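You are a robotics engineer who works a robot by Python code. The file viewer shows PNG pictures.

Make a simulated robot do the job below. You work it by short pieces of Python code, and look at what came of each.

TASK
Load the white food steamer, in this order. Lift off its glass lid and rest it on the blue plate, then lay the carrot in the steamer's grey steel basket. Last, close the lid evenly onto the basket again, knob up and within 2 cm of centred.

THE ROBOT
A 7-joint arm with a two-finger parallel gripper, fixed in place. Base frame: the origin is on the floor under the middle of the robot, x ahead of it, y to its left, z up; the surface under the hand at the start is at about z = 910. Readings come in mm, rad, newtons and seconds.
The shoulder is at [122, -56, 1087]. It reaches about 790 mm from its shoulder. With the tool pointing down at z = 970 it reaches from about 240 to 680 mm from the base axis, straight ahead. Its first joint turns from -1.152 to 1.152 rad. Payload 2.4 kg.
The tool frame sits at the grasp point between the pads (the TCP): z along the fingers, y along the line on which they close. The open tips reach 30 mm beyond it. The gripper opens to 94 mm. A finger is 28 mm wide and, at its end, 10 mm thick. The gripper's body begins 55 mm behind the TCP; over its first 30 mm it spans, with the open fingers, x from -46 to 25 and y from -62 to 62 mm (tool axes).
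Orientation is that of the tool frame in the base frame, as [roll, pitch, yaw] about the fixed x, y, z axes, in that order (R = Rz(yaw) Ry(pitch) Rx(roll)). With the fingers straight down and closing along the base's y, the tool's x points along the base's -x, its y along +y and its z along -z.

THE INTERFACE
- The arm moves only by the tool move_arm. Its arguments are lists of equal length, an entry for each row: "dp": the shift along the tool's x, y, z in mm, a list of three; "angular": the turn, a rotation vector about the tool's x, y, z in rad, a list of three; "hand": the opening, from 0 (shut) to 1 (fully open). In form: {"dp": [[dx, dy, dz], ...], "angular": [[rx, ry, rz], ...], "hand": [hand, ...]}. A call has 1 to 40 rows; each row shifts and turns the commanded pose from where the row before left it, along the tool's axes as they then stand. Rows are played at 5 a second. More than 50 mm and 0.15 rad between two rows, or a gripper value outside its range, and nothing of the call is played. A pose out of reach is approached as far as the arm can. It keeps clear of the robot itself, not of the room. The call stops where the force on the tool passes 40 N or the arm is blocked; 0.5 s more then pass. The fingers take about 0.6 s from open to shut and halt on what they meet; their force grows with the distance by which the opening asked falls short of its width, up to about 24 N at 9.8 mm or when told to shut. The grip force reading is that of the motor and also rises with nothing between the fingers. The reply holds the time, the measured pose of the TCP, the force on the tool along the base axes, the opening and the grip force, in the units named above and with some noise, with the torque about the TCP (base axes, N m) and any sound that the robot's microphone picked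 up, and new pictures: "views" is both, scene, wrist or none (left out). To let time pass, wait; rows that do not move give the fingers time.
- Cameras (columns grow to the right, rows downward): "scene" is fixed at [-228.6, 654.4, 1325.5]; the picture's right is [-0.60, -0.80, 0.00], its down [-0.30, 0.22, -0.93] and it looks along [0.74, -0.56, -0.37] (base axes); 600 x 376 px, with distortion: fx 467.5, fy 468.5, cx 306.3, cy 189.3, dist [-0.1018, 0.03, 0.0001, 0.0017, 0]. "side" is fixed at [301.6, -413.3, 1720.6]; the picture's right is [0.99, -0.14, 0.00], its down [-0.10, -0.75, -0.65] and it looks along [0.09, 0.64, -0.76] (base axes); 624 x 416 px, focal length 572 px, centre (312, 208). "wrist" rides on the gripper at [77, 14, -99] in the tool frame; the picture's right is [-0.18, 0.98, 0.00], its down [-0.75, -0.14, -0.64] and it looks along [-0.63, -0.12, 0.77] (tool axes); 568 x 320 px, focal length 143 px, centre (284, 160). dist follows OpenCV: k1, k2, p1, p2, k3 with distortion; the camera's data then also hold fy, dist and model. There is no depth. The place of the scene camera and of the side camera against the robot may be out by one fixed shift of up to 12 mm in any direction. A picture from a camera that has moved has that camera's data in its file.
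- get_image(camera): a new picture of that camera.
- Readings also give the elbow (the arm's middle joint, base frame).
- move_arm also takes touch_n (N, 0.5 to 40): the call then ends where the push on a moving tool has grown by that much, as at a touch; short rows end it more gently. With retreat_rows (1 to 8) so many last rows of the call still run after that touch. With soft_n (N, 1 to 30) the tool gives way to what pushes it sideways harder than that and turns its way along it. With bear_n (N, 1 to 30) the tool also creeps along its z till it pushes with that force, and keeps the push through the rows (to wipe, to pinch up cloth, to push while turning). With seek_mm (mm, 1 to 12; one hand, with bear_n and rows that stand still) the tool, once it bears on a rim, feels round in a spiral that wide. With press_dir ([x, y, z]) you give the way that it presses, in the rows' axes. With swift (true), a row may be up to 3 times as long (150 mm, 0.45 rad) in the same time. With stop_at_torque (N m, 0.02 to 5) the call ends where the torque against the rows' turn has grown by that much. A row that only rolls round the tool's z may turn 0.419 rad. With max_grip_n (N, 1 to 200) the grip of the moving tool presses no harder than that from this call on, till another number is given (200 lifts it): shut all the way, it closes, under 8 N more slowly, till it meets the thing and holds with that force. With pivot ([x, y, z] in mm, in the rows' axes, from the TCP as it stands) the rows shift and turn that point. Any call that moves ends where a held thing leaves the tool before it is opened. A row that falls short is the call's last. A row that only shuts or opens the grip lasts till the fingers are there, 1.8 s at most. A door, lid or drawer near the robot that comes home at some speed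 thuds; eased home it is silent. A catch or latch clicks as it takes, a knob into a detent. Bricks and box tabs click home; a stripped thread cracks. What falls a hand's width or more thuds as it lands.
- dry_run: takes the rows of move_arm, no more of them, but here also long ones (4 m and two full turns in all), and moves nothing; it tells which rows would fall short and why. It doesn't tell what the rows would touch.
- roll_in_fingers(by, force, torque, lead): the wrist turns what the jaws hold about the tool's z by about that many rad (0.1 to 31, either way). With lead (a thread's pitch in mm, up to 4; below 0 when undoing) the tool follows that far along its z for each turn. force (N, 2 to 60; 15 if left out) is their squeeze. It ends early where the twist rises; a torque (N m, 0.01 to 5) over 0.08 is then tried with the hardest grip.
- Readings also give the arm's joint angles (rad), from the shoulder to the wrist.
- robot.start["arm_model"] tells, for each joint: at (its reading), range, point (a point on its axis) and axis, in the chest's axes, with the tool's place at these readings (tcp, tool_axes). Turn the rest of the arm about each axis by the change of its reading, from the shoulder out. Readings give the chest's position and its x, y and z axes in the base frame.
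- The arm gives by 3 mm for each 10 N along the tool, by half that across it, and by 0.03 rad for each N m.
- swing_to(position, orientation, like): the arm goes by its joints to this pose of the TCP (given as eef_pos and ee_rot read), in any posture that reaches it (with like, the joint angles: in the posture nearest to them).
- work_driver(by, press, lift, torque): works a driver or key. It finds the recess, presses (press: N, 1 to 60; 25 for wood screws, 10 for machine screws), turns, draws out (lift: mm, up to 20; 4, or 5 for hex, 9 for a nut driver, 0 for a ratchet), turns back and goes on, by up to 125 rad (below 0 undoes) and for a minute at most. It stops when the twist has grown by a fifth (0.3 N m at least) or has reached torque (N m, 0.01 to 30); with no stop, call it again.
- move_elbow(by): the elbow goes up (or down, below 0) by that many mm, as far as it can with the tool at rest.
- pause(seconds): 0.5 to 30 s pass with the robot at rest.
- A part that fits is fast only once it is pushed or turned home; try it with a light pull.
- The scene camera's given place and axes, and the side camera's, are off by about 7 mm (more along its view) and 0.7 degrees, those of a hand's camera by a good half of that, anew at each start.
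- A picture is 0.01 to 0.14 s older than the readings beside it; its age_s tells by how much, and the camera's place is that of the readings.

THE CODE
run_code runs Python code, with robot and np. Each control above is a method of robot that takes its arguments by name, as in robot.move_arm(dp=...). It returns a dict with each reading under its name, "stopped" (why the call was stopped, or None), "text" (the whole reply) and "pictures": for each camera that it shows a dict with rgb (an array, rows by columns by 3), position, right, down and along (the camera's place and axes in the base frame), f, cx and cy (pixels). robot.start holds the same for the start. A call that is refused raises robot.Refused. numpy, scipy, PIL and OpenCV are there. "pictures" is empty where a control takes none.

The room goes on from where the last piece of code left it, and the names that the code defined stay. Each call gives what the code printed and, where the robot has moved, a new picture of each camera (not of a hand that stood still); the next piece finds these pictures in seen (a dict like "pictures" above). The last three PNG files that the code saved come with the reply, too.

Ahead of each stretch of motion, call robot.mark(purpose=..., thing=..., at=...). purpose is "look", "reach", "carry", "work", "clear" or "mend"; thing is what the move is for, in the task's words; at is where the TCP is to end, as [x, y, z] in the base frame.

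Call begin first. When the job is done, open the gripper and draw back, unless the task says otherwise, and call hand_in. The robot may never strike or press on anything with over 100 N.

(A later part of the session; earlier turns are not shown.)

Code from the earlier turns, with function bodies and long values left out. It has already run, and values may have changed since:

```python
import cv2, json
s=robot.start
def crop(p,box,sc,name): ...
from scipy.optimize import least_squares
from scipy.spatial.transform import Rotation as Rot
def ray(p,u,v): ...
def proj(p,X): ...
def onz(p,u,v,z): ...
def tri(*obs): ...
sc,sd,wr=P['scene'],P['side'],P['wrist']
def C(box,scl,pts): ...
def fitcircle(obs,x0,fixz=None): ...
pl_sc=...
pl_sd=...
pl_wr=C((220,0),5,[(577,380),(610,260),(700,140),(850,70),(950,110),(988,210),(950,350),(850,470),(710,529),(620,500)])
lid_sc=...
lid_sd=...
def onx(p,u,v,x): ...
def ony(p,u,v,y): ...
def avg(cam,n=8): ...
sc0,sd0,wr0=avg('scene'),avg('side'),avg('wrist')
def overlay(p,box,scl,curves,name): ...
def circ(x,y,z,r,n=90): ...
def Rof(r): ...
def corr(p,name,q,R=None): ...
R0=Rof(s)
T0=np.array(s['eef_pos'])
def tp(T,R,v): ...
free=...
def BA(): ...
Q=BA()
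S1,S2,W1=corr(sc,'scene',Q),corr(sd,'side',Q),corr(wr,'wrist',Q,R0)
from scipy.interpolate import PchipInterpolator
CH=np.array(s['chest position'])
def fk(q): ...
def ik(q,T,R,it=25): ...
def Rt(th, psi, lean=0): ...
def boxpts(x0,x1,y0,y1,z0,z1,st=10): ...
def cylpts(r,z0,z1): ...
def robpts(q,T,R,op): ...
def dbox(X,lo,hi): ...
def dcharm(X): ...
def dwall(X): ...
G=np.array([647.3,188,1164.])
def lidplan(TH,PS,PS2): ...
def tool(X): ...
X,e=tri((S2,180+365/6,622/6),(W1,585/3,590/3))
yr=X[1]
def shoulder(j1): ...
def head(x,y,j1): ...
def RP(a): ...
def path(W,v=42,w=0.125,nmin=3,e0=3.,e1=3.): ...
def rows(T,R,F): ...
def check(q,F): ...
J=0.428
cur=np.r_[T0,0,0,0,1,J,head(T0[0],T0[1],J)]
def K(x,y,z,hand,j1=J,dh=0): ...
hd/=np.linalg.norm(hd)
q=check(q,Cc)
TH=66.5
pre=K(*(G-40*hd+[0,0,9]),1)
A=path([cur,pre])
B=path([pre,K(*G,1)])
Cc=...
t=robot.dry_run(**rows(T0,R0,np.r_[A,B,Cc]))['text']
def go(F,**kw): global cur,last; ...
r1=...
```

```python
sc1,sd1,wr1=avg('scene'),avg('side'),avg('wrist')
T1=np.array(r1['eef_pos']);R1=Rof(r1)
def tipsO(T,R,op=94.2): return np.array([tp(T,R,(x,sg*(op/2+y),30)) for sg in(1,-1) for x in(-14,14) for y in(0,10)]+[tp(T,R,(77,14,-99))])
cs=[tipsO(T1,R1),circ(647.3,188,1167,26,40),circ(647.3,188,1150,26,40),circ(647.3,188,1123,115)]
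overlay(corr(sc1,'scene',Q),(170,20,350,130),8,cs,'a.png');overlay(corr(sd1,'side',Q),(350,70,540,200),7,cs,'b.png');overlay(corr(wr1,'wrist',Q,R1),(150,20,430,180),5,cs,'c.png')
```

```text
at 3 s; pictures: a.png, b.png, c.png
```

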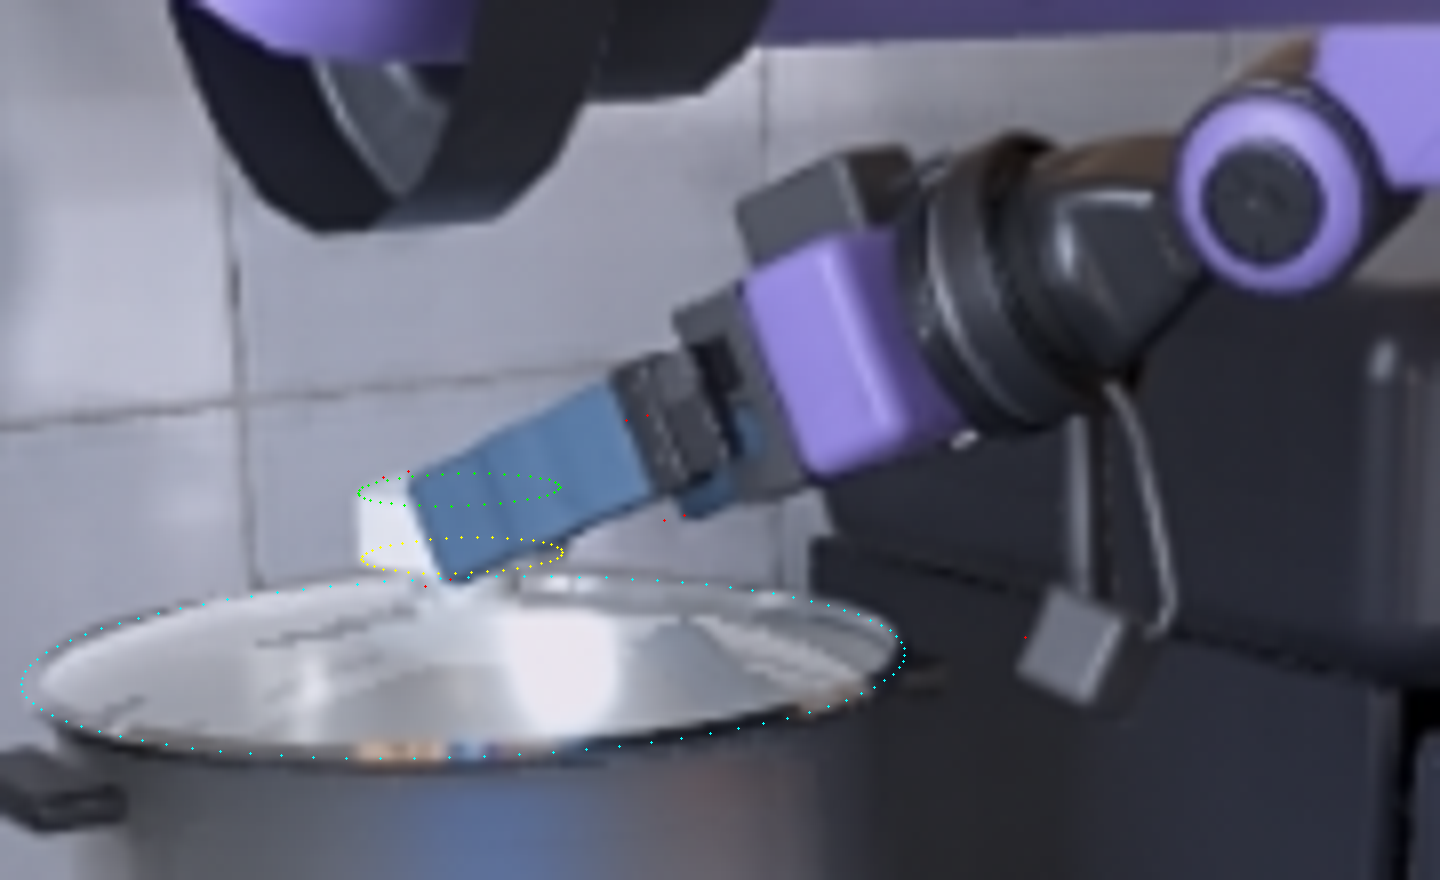

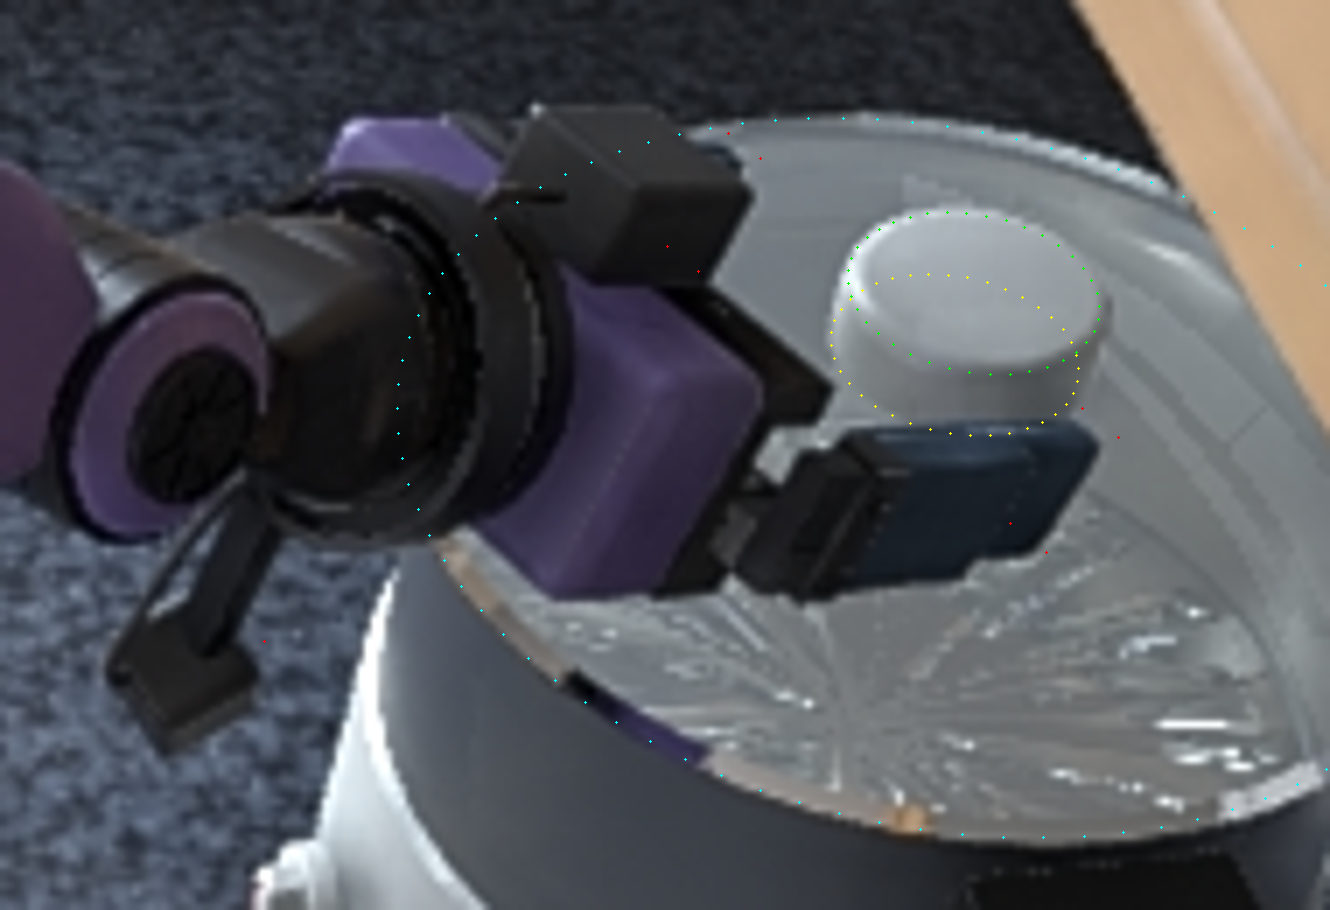

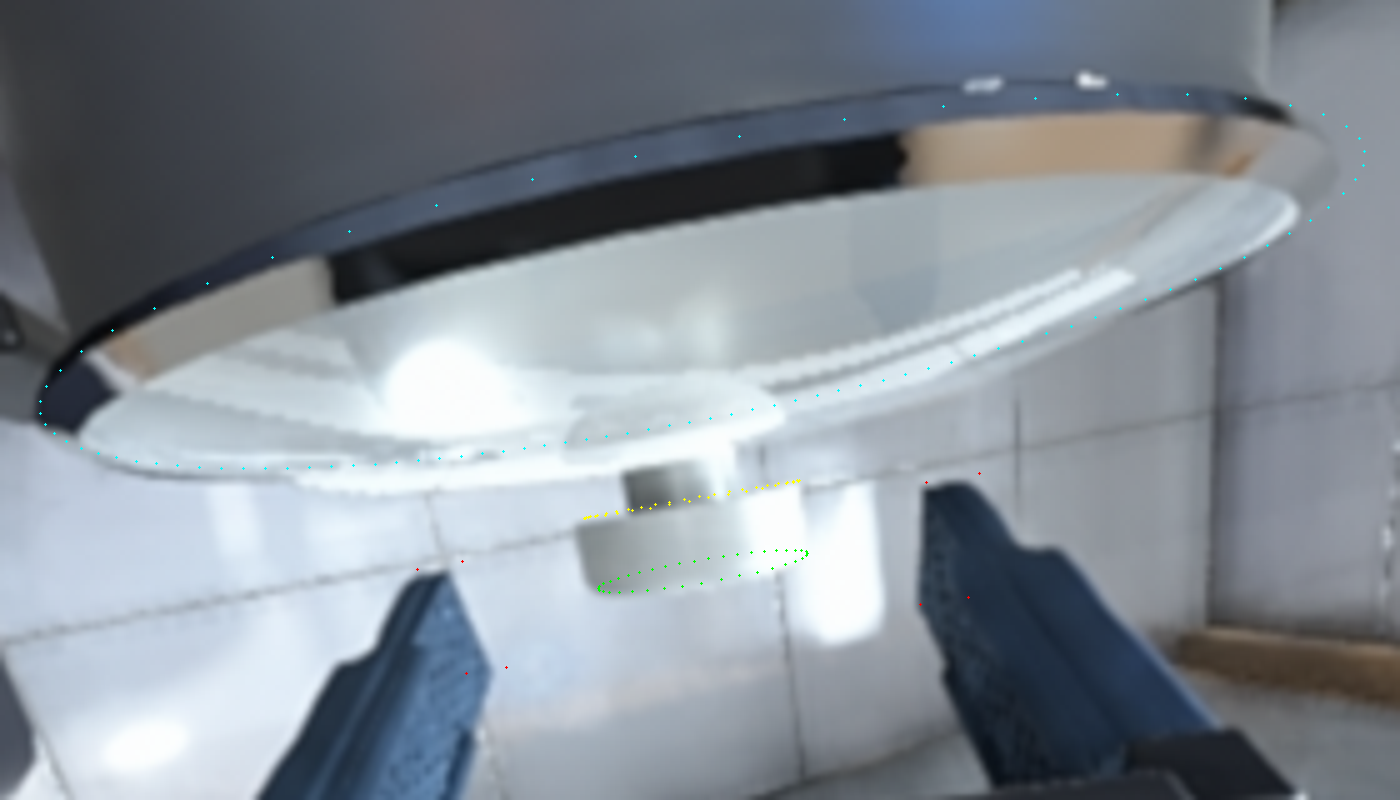

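```python
kn=[]
def addk(n,p,T,R,vs,uvs):
    for v,uv in zip(vs,uvs): kn.append((n,p,T,R,np.array(v,float),np.array(uv)))
addk('scene',sc,T0,R0,[(-14,57),(14,57),(14,47),(-14,-47),(14,-47),(14,-57)],C((300,0),8,[(231,567),(330,581),(364,576),(619,529),(720,543),(751,538)]))
addk('side',sd,T0,R0,[(14,-56),(-14,-56)],C((180,0),6,[(455,984),(594,972)]))
addk('wrist',wr,T0,R0,[(14,57),(14,47),(14,-47),(14,-57),(-14,-47)],C((220,0),5,[(620,575),(573,585),(105,667),(68,672),(148,768)]))
addk('scene',sc1,T1,R1,[(-14,57),(14,57),(14,-47)],C((170,20),8,[(406,484),(447,590),(686,520)]))
addk('side',sd1,T1,R1,[(-14,-57),(14,-57),(-14,-47)],C((350,70),7,[(1101,443),(1030,556),(1068,420)]))
addk('wrist',wr1,T1,R1,[(14,57),(14,47),(14,-47),(14,-57),(-14,-47),(-14,47)],C((150,20),5,[(972,479),(922,488),(450,570),(408,577),(492,672),(918,605)]))
free[0][0].append(('wrist',wr1,R1,(150+702/5,20+575/5)))
lid_wr=C((150,20),5,[(38,410),(85,350),(330,255),(600,180),(900,128),(1200,112),(1300,130),(1338,170)])
def BA():
    X0=np.concatenate([tri(*[(o[1],)+tuple(o[3]) for o in ob])[0] for ob,z in free])
    sig=np.r_[[5]*3,[.008]*3,[5]*3,[.008]*3,[2.5]*3,[.005]*3,[5]*3]
    def res(x):
        q=x[:21]*sig;r=list(x[:21]);L=x[25];r.append((L-28)/4)
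        for n,p,T,R,v,uv in kn: r+=list((proj(corr(p,n,q,R),tp(T,R,np.r_[v,L]))[0]-uv)/(1.5))
        for j,(ob,z) in enumerate(free):
            X=x[30+3*j:33+3*j]
            for n,p,R,uv in ob: r+=list((proj(corr(p,n,q,R),X)[0]-uv)/0.7)
            if z: r.append((X[2]-z)/3)
        c=x[21:25]
        for n,p,pts in(('scene',sc,pl_sc),('side',sd,pl_sd),('wrist',wr,pl_wr)):
            m=corr(p,n,q,R0)
            r+=[(np.linalg.norm(onz(m,u,v,c[2])[:2]-c[:2])-c[3])/1.5 for u,v in pts]
        c=x[26:30]
        for n,p,pts in(('scene',sc,lid_sc[6:]),('side',sd,lid_sd),('wrist',wr1,lid_wr)):
            uv=proj(corr(p,n,q,R1),circ(*c,n=720))
            for pt in pts:
                i=min(np.argmin(np.linalg.norm(uv-pt,axis=1)),718);t=uv[i+1]-uv[i];d=np.array(pt)-uv[i];r.append((t[0]*d[1]-t[1]*d[0])/np.linalg.norm(t)/(2 if n=='wrist' else 1))
        r+=list((c[:2]-x[30:32])/.5)
        return np.array(r)
    o=least_squares(res,np.r_[np.zeros(21),330,355,930,95,27,647,188,1124,115,X0])
    sd_=np.sqrt(np.diag(np.linalg.inv(o.jac.T@o.jac)))
    print('cost',o.cost,len(o.fun),'plate',o.x[21:25],'L',o.x[25],'lid',o.x[26:30]);print(np.c_[o.x[30:].reshape(-1,3),sd_[30:].reshape(-1,3)]);print(o.x[:21]*sig)
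    return o.x[:21]*sig
Q=BA()
S1,S2=corr(sc,'scene',Q),corr(sd,'side',Q)
```

```text
cost 29.361598644327714 163 plate [328.546 349.14  931.307  95.186] L 27.493976697378695 lid [ 650.382  188.874 1123.617  117.528]
[[ 650.082  189.077 1168.961    1.341    0.898    0.9  ]
 [ 543.54   136.87  1001.197    1.567    1.342    1.783]
 [ 321.59     8.949  928.499    1.35     1.435    2.141]
 [ 455.824    2.915  916.804    1.567    1.421    2.212]
 [ 287.235  140.122  910.855    1.317    1.455    1.854]]
[-0.758 -1.753  1.518  0.002  0.009  0.002 -0.645 -3.787  0.399 -0.004
  0.001 -0.002  2.215 -3.558 -3.427  0.002  0.001  0.001 -1.402 -5.54
  1.917]
at 3 s; pictures: none, as the robot has not moved
```

```python
G=np.array([649.8,189.0,1165.])
B=path([cur,K(*G,.8)],v=22,e0=1.5,e1=2.5)
cl=B[-1].copy();cl[6]=0
print(len(B))
r2=go(np.r_[B,[cl]])
```

```text
4
time: 5.4
eef_pos: [637.6, 183.8, 1170.0]
ee_rot: [-3.131, 1.16, -2.696]
force: [0.0, 0.2, 0.1]
ft_torque: [0.02, 0.0, 0.02]
grip_width: 54.8
grasp_force: 24.1
joint angles: [0.185, -0.552, 0.37, 1.81, -0.305, -0.208, 0.269]
elbow: [251.3, 26.6, 1383.2]
joints allow a turn about the tool's z of: [5.236, -4.189]
chest position: [0.5, -0.1, 1121.0]
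chest axes: [[1.0, 0.0, 0.0], [0.0, 1.0, 0.0], [0.0, 0.0, 1.0]]
stopped None pos err [ 1.11   0.976 -1.38 ] rot err [-0.004 -0.001  0.001]
at 5 s; pictures: scene, wrist, side
```

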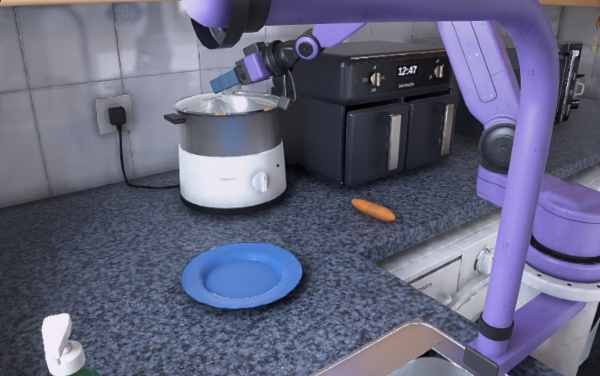

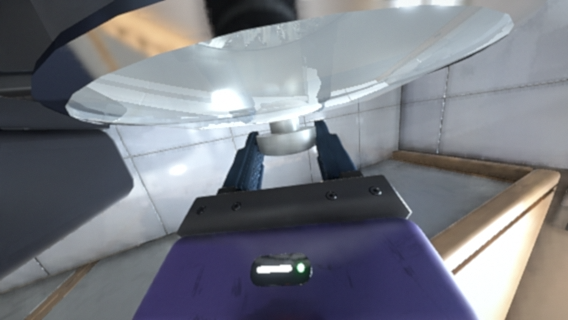

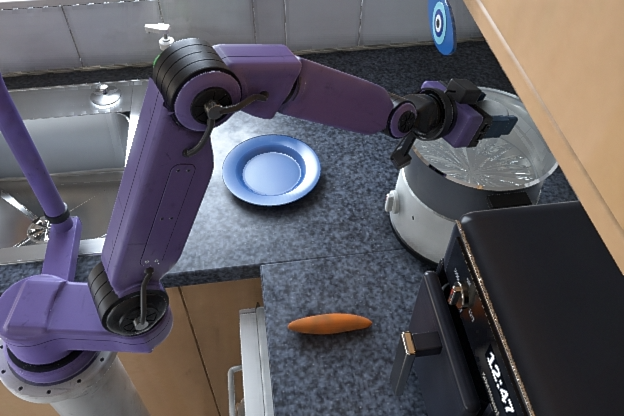

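```python
wr2=avg('wrist',4);sc2=avg('scene',4)
robot.mark(purpose='carry',thing='glass lid',at=K(328.5,349,970,0,.3)[:3].round().tolist())
F=path([cur,K(G[0]-.5,G[1],G[2]+19,0)],v=14,e0=2,e1=1.5)
r3=go(F)
sc3,wr3=avg('scene',6),avg('wrist',4)
crop(sc3,(160,20,340,140),8,'a.png');crop(wr3,(0,0,568,200),2,'b.png');crop(wr2,(0,0,568,200),2,'c.png')
```

```text
time: 6.5
eef_pos: [637.5, 183.7, 1190.4]
ee_rot: [-3.131, 1.159, -2.696]
force: [0.1, -1.0, -2.4]
ft_torque: [0.0, 0.05, -0.02]
grip_width: 54.8
grasp_force: 24.3
joint angles: [0.234, -0.618, 0.351, 1.758, -0.365, -0.133, 0.339]
elbow: [244.2, 16.7, 1383.9]
joints allow a turn about the tool's z of: [5.585, -4.363]
chest position: [0.5, -0.1, 1121.0]
chest axes: [[1.0, 0.0, 0.0], [0.0, 1.0, 0.0], [0.0, 0.0, 1.0]]
stopped None pos err [1.508 0.881 0.02 ] rot err [-0.005 -0.     0.001]
at 7 s; pictures: scene, wrist, side, a.png, b.png, c.png
```

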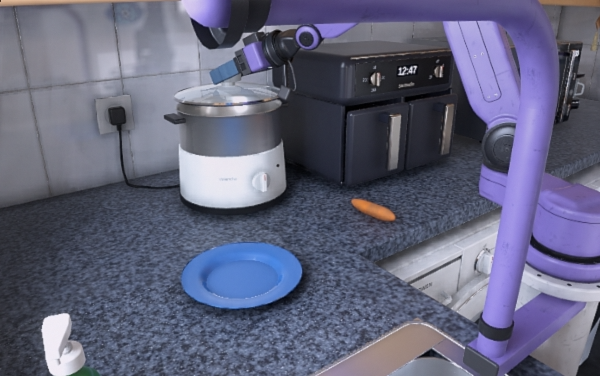

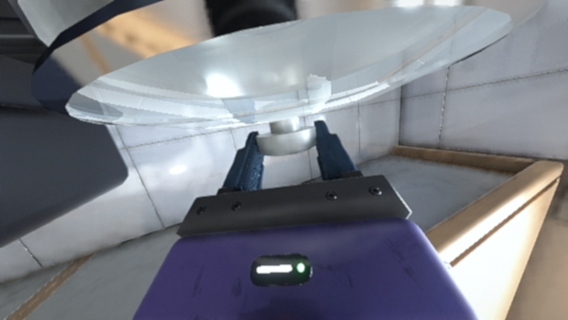

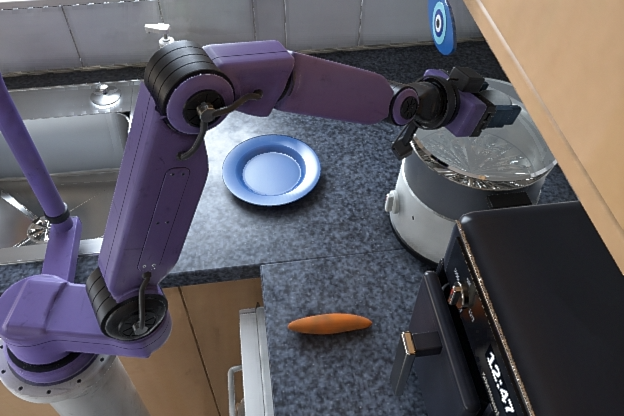

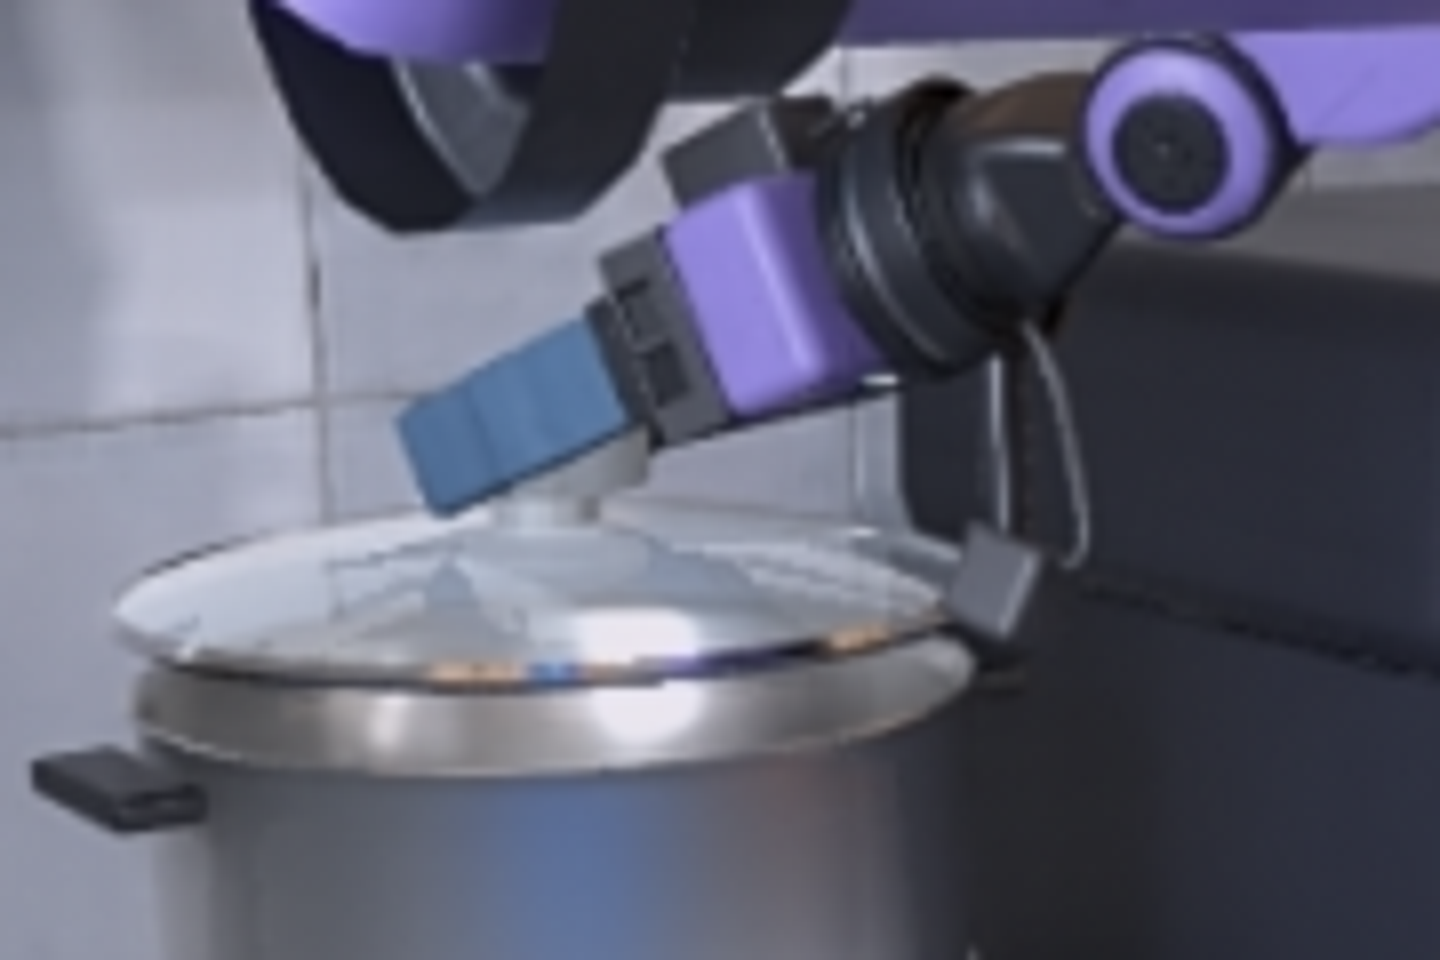

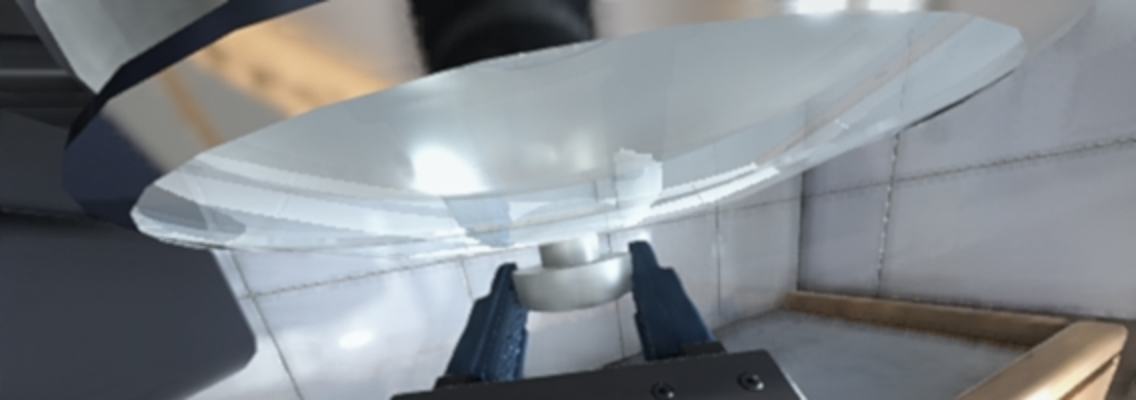

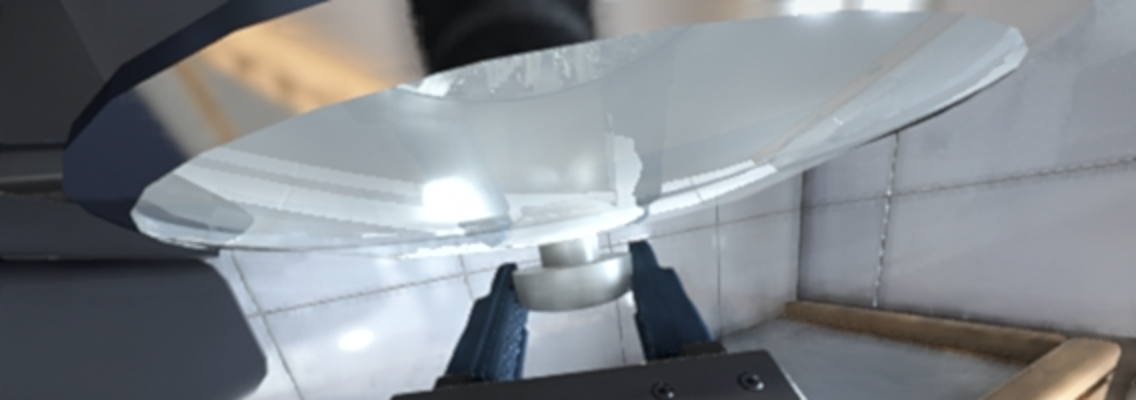

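```python
PL=np.array([328.,348.5])
F=path([cur,K(600,174,1189,0),K(505,222,1191,0,.35),K(420,305,1180,0,.3),K(358,352,1110,0,.3),K(*(PL+[2,1]),1035,0,.3),K(*PL,986,0,.3)],v=38,e1=4)
check(r3['joint angles'],F)
print(robot.dry_run(**rows(cur[:3],RP(cur),F))['text'])
```

```text
[ 630  180 1191   66    0    0] q [ 0.22 -0.6   0.32  1.8  -0.35 -0.15  0.32] e0 cab56 charm11 fry107 rim69 camrim45 low1160
[ 613  172 1193   66    0    0] q [ 0.22 -0.59  0.26  1.88 -0.33 -0.17  0.3 ] e0 cab61 charm14 fry106 rim70 camrim59 low1162
[ 582  168 1196   66    0    0] q [ 0.22 -0.61  0.16  2.   -0.31 -0.2   0.28] e0 cab72 charm20 fry101 rim68 camrim86 low1164
[ 547  179 1197   66    0    0] q [ 0.2  -0.64  0.07  2.12 -0.29 -0.22  0.26] e0 cab92 charm43 fry115 rim53 camrim114 low1165
[ 514  199 1197   66    0    0] q [ 0.17 -0.67  0.    2.2  -0.28 -0.22  0.25] e0 cab115 charm56 fry140 rim50 camrim138 low1166
[ 484  221 1197   66    0    0] q [ 0.14 -0.72 -0.05  2.26 -0.29 -0.23  0.25] e0 cab138 charm70 fry166 rim58 camrim161 low1166
[ 456  246 1195   66    0    0] q [ 0.11 -0.76 -0.08  2.29 -0.29 -0.24  0.25] e0 cab157 charm96 fry194 rim79 camrim181 low1164
[ 431  274 1191   66    0    0] q [ 0.06 -0.79 -0.09  2.32 -0.28 -0.26  0.24] e0 cab176 charm115 fry223 rim108 camrim199 low1160
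[ 404  300 1184   66    0    0] q [ 0.02 -0.82 -0.09  2.35 -0.28 -0.29  0.23] e0 cab198 charm139 fry251 rim140 camrim218 low1153
[ 381  321 1163   66    0    0] q [-0.05 -0.81 -0.06  2.41 -0.25 -0.38  0.19] e0 cab225 charm166 fry268 rim157 camrim234 low1132
[ 361  336 1135   66    0    0] q [-0.1  -0.8   0.01  2.48 -0.21 -0.52  0.14] e0 cab254 charm195 fry282 rim171 camrim250 low1104
[ 343  339 1102   66    0    0] q [-0.13 -0.8   0.1   2.56 -0.17 -0.69  0.09] e0 cab287 charm224 fry290 rim183 camrim264 low1071
[ 329  338 1067   66    0    0] q [-0.03 -0.97  0.26  2.57 -0.09 -0.87  0.03] e11 cab319 charm253 fry295 rim193 camrim275 low1036
[ 323  336 1035   66    0    0] q [ 0.04 -1.08  0.42  2.57 -0.05 -1.01  0.01] e4 cab323 charm276 fry297 rim198 camrim280 low1004
[ 322  336 1011   66    0    0] q [ 0.05 -1.09  0.54  2.57 -0.05 -1.12  0.  ] e0 cab313 charm275 fry298 rim199 camrim281 low980
[321 336 997  66   0   0] q [ 0.05 -1.1   0.61  2.56 -0.05 -1.18 -0.  ] e0 cab305 charm269 fry298 rim199 camrim281 low966
[321 335 992  66   0   0] q [ 0.05 -1.1   0.63  2.55 -0.05 -1.2  -0.  ] e0 cab303 charm266 fry298 rim199 camrim281 low961
every row is in reach
at 7 s; pictures: scene, wrist, side
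```

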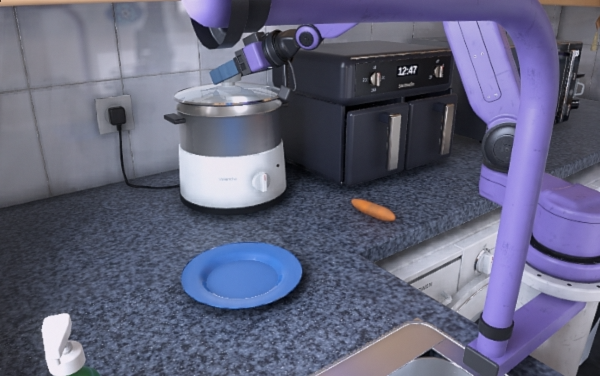

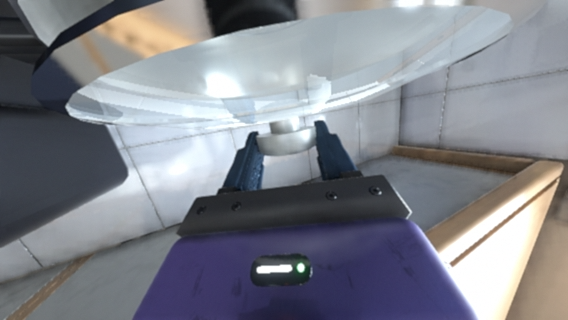

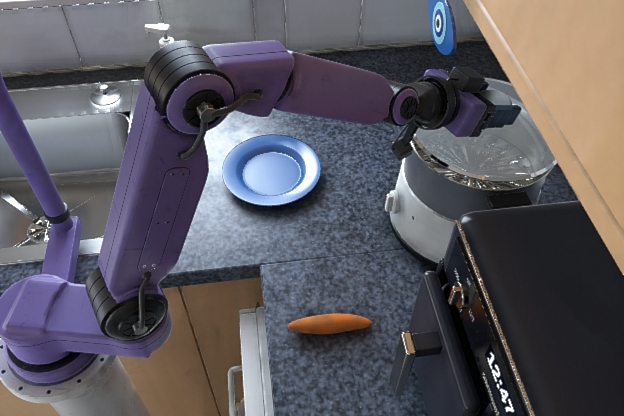

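```python
DH=-22
F=path([cur,K(600,174,1189,0),K(505,222,1191,0,.35),K(420,300,1180,0,.3,-2),K(358,343,1110,0,.3,-12),K(*(PL+[2,0]),1035,0,.3,DH+2),K(*PL,986,0,.3,DH)],v=38,e1=4)
check(r3['joint angles'],F)
t=robot.dry_run(**rows(cur[:3],RP(cur),F))['text'];print(t)
if 'every row' in t:
    r4=go(F)
    sc4,sd4=avg('scene',4),avg('side',4)
    T4=np.array(r4['eef_pos']);g=T4+15*Rof(r4)[:,2]
    cs=[circ(*PL,931,95),circ(g[0],g[1],g[2]-42,117)]
    overlay(corr(sc4,'scene',Q),(150,170,400,330),6,cs,'a.png');overlay(corr(sd4,'side',Q),(170,90,360,250),6,cs,'b.png')
```

```text
[ 630  180 1191   66    0    0] q [ 0.22 -0.6   0.32  1.8  -0.35 -0.15  0.32] e0 cab56 charm11 fry107 rim69 camrim45 low1160
[ 613  173 1193   66    0    0] q [ 0.22 -0.59  0.26  1.88 -0.33 -0.17  0.3 ] e0 cab61 charm14 fry106 rim70 camrim59 low1162
[ 583  168 1196   66    0    0] q [ 0.22 -0.61  0.16  2.   -0.31 -0.2   0.28] e0 cab72 charm19 fry101 rim68 camrim85 low1164
[ 547  179 1197   66    0    0] q [ 0.2  -0.64  0.07  2.12 -0.29 -0.22  0.26] e0 cab92 charm42 fry115 rim53 camrim113 low1165
[ 515  199 1197   66    0    0] q [ 0.17 -0.67  0.    2.19 -0.29 -0.22  0.25] e0 cab115 charm56 fry140 rim50 camrim138 low1166
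[ 484  220 1197   66    0    0] q [ 0.14 -0.71 -0.05  2.26 -0.28 -0.23  0.25] e0 cab137 charm70 fry166 rim57 camrim161 low1166
[ 456  245 1195   66    0    0] q [ 0.09 -0.73 -0.09  2.3  -0.27 -0.24  0.23] e0 cab157 charm95 fry194 rim79 camrim182 low1164
[ 430  271 1191   66   -1    0] q [ 0.01 -0.73 -0.12  2.35 -0.23 -0.25  0.2 ] e0 cab178 charm117 fry223 rim107 camrim201 low1160
[ 402  295 1183   66   -3    0] q [-0.09 -0.7  -0.14  2.4  -0.17 -0.28  0.15] e0 cab203 charm143 fry253 rim139 camrim224 low1152
[ 378  314 1162   66   -6    0] q [-0.25 -0.59 -0.14  2.5  -0.04 -0.38  0.03] e0 cab234 charm173 fry281 rim165 camrim246 low1131
[ 358  328 1133   66  -10    0] q [-0.37 -0.55 -0.08  2.57  0.13 -0.53 -0.08] e15 cab267 charm205 fry306 rim183 camrim269 low1102
[ 340  334 1101   66  -14    0] q [-0.32 -0.75  0.05  2.57  0.36 -0.73 -0.17] e42 cab302 charm238 fry326 rim198 camrim291 low1070
[ 325  338 1067   66  -18    0] q [-0.15 -1.1   0.25  2.57  0.56 -0.91 -0.16] e21 cab336 charm271 fry342 rim214 camrim310 low1036
[ 319  339 1035   66  -20    0] q [-0.09 -1.23  0.42  2.57  0.61 -1.04 -0.09] e3 cab363 charm296 fry350 rim221 camrim318 low1003
[ 317  339 1011   66  -21    0] q [-0.1  -1.24  0.54  2.56  0.62 -1.12 -0.03] e0 cab359 charm313 fry353 rim224 camrim321 low980
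[317 339 997  66 -22   0] q [-0.09 -1.25  0.61  2.55  0.62 -1.17  0.01] e0 cab357 charm319 fry354 rim224 camrim322 low966
[317 339 992  66 -22   0] q [-0.09 -1.25  0.63  2.54  0.61 -1.18  0.02] e0 cab356 charm318 fry354 rim224 camrim322 low961
every row is in reach
time: 10.5
eef_pos: [318.4, 340.4, 993.8]
ee_rot: [3.139, 1.16, -2.423]
force: [0.2, -0.5, -2.4]
ft_torque: [0.0, 0.01, -0.02]
grip_width: 54.8
grasp_force: 24.1
joint angles: [0.143, -1.51, 0.637, 2.417, 0.668, -1.091, -0.058]
elbow: [172.4, 169.6, 1337.2]
joints allow a turn about the tool's z of: [3.142, -2.967]
chest position: [0.5, -0.1, 1121.0]
chest axes: [[1.0, 0.0, 0.0], [0.0, 1.0, 0.0], [0.0, 0.0, 1.0]]
stopped None pos err [1.507 1.488 1.42 ] rot err [ 0.     0.001 -0.004]
at 10 s; pictures: scene, wrist, side, a.png, b.png
```

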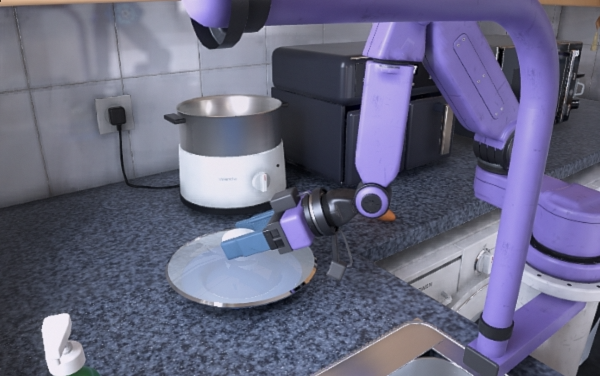

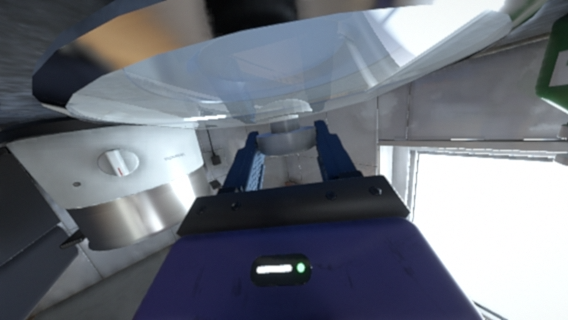

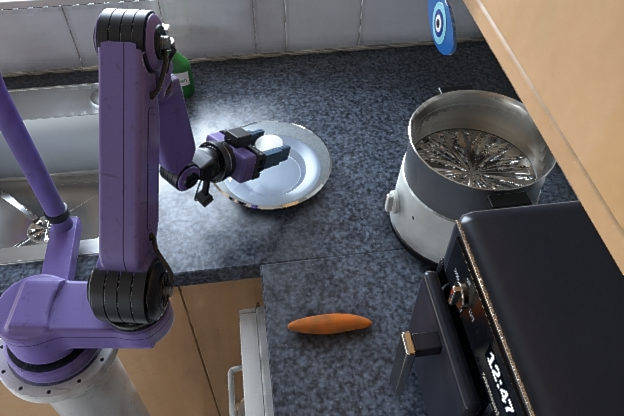

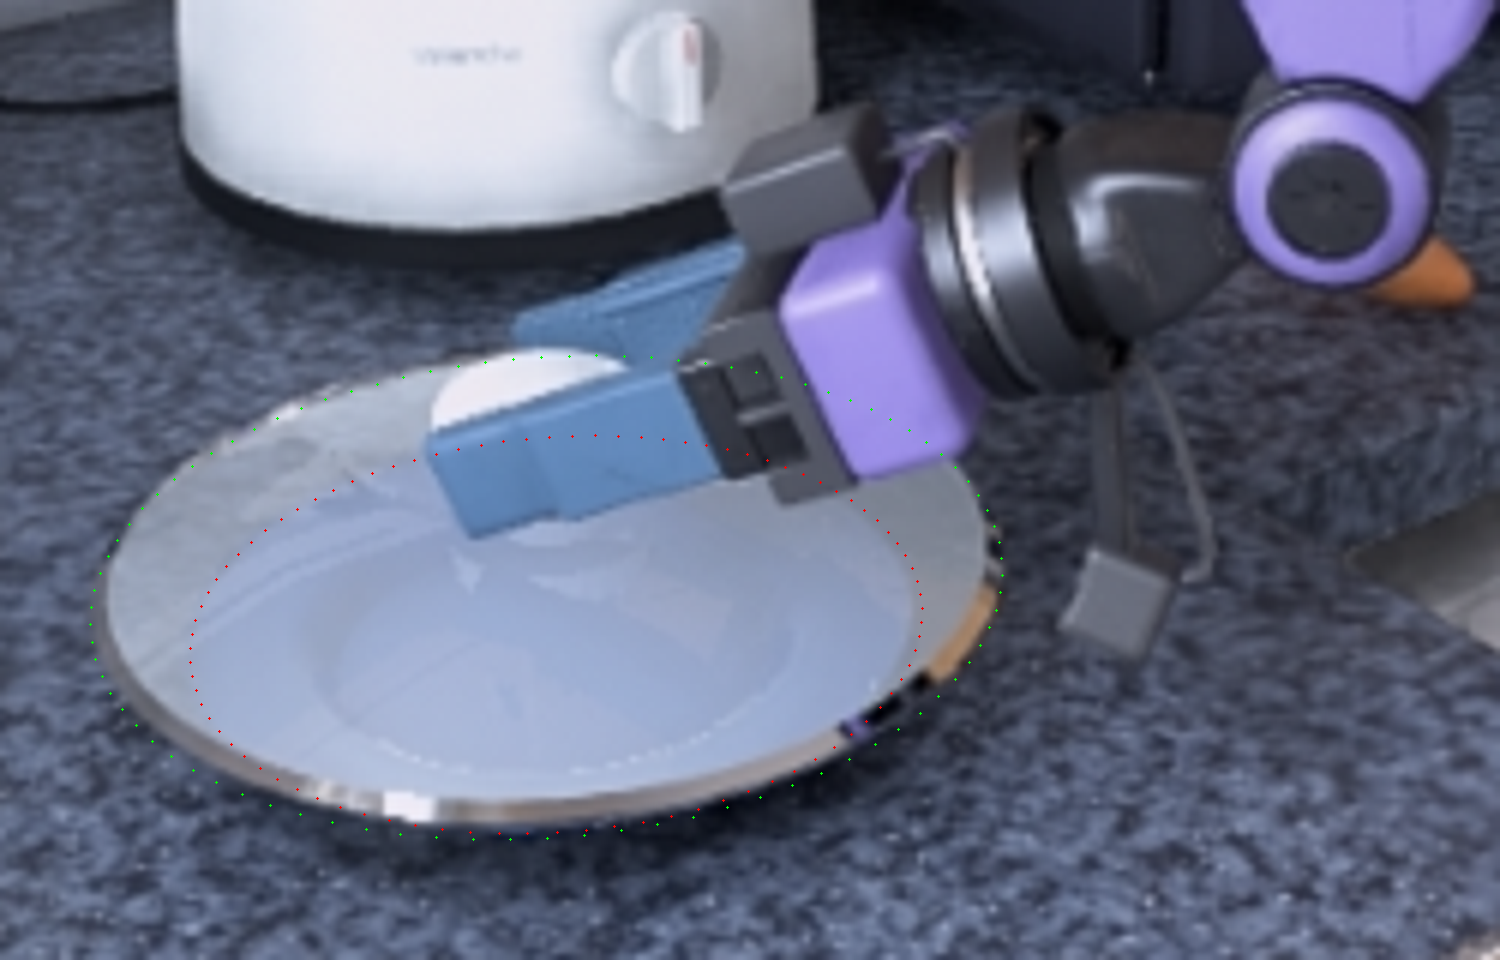

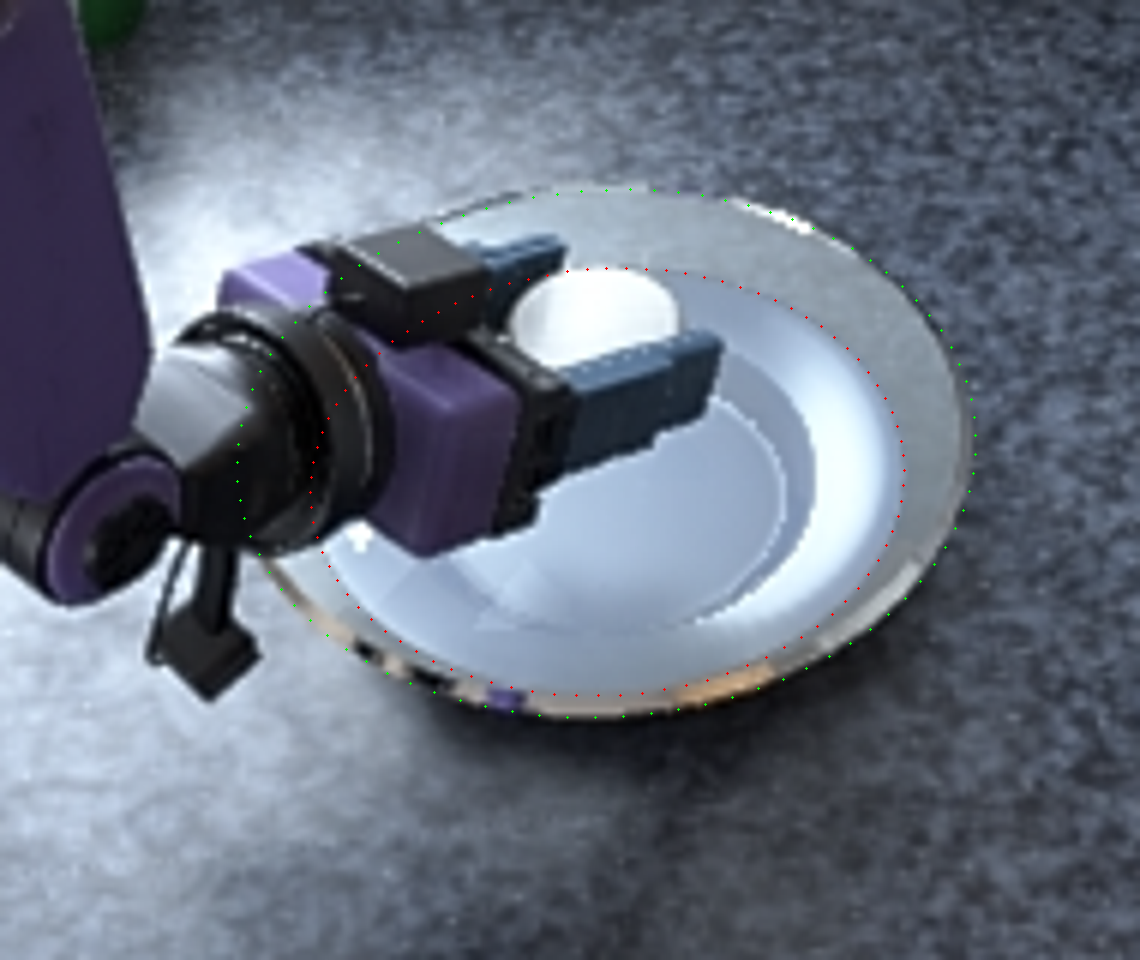

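```python
def down(n,st,touch,dxy=(0,0)):
    global cur
    F=np.array([cur+np.r_[np.array(dxy)*min(1,(i+1)/3),-st*(i+1),np.zeros(6)] for i in range(n)])
    r=go(F,touch_n=touch);cur[:3]=r['eef_pos'];return r
r5=down(9,3,2.0,(-1,-1))
sc5=avg('scene',4);crop(sc5,(150,170,400,330),6,'a.png')
```

```text
time: 12.1
eef_pos: [317.0, 339.3, 983.1]
ee_rot: [3.142, 1.161, -2.419]
force: [0.5, 0.3, -2.0]
ft_torque: [-0.02, 0.01, 0.02]
grip_width: 54.8
grasp_force: 24.1
joint angles: [0.208, -1.581, 0.688, 2.381, 0.672, -1.101, -0.051]
elbow: [170.6, 173.6, 1328.1]
joints allow a turn about the tool's z of: [3.142, -2.967]
chest position: [0.5, -0.1, 1121.0]
chest axes: [[1.0, 0.0, 0.0], [0.0, 1.0, 0.0], [0.0, 0.0, 1.0]]
stopped in row 5: the force on the tool changed by as much as was asked; the commanded pose now lies on the row's line, as far along as the tool got
stopped stopped in row 5: the force on the tool changed by as much as was asked; the commanded pose now lies on the row's line, as far along as the tool got pos err [ 1.107  1.388 17.72 ] rot err [ 0.    -0.    -0.004]
at 12 s; pictures: scene, wrist, side, a.png
```

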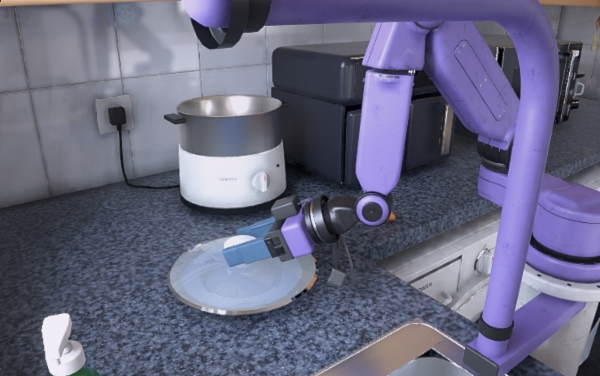

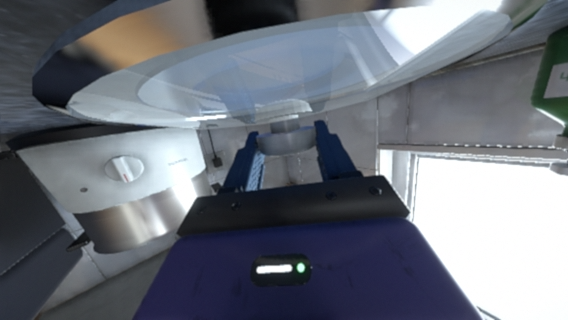

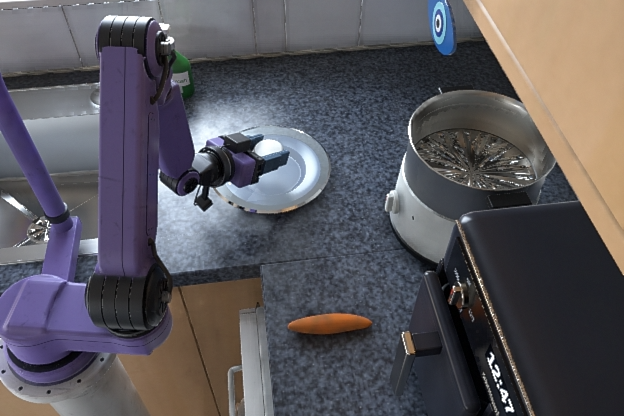

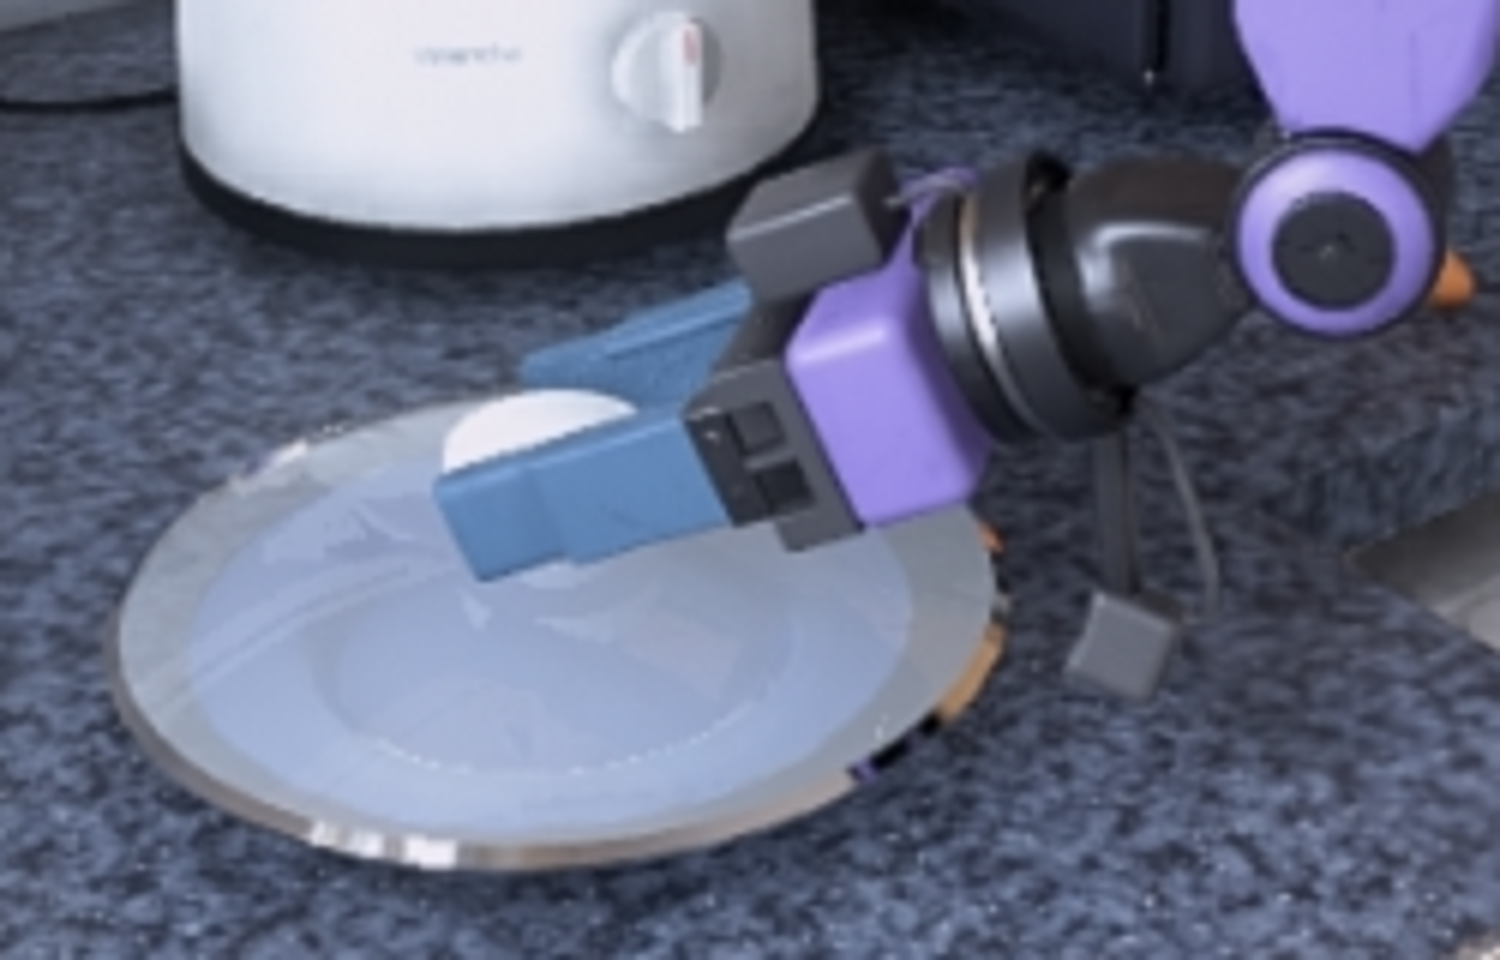

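```python
LIDPOSE=cur.copy()
sd5=avg('side',6)
ST=np.array([650.3,189.3])
cs=[circ(*ST,1121,112),circ(*ST,1038,108)]
overlay(corr(sc5,'scene',Q),(150,60,310,230),6,cs,'a.png');overlay(corr(sd5,'side',Q),(370,60,580,280),5,cs,'b.png')
def carrot_mask(p,box):
    h=cv2.cvtColor(p['rgb'],cv2.COLOR_RGB2HSV);im=p['rgb'].astype(float)
    m=(im[...,0]-im[...,2]>20);k=np.zeros_like(m);k[box[1]:box[3],box[0]:box[2]]=True
    v,u=np.nonzero(m&k);return u+.5,v+.5
for n,p,box,R in(('side',sd5,(280,305,380,345),None),('wrist',wr0,(238,85,268,136),R0),('scene',sc0,(345,190,402,228),None)):
    u,v=carrot_mask(p,box);m=corr(p,n,Q,R);X=np.array([onz(m,a,b,924) for a,b in zip(u,v)])
    print(n,X.mean(0))
    for x in range(330,460,15):
        y=X[np.abs(X[:,0]-x)<5,1]
        if len(y):print('  ',x,round(y.mean(),1),round(y.std()*12**.5,1),end=';')
    print()
```

```text
side [387.334   6.634 924.   ]
   330 11.0 18.5;   345 9.0 28.5;   360 8.1 34.0;   375 6.8 36.9;   390 6.6 37.4;   405 6.6 36.0;   420 5.0 32.1;   435 2.9 25.8;   450 0.8 14.8;
wrist [382.683   8.494 924.   ]
   330 8.3 20.6;   345 7.8 31.2;   360 8.1 33.7;   375 8.4 36.0;   390 9.9 39.7;   405 10.0 38.7;   420 8.5 33.1;   435 7.1 27.2;   450 5.7 18.1;
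scene [382.996   8.89  924.   ]
   330 12.7 28.2;   345 10.8 46.3;   360 8.7 53.8;   375 7.7 57.4;   390 9.3 57.9;   405 9.3 52.4;   420 7.6 45.6;   435 5.9 36.6;   450 2.2 21.0;
at 12 s; pictures: a.png, b.png
```

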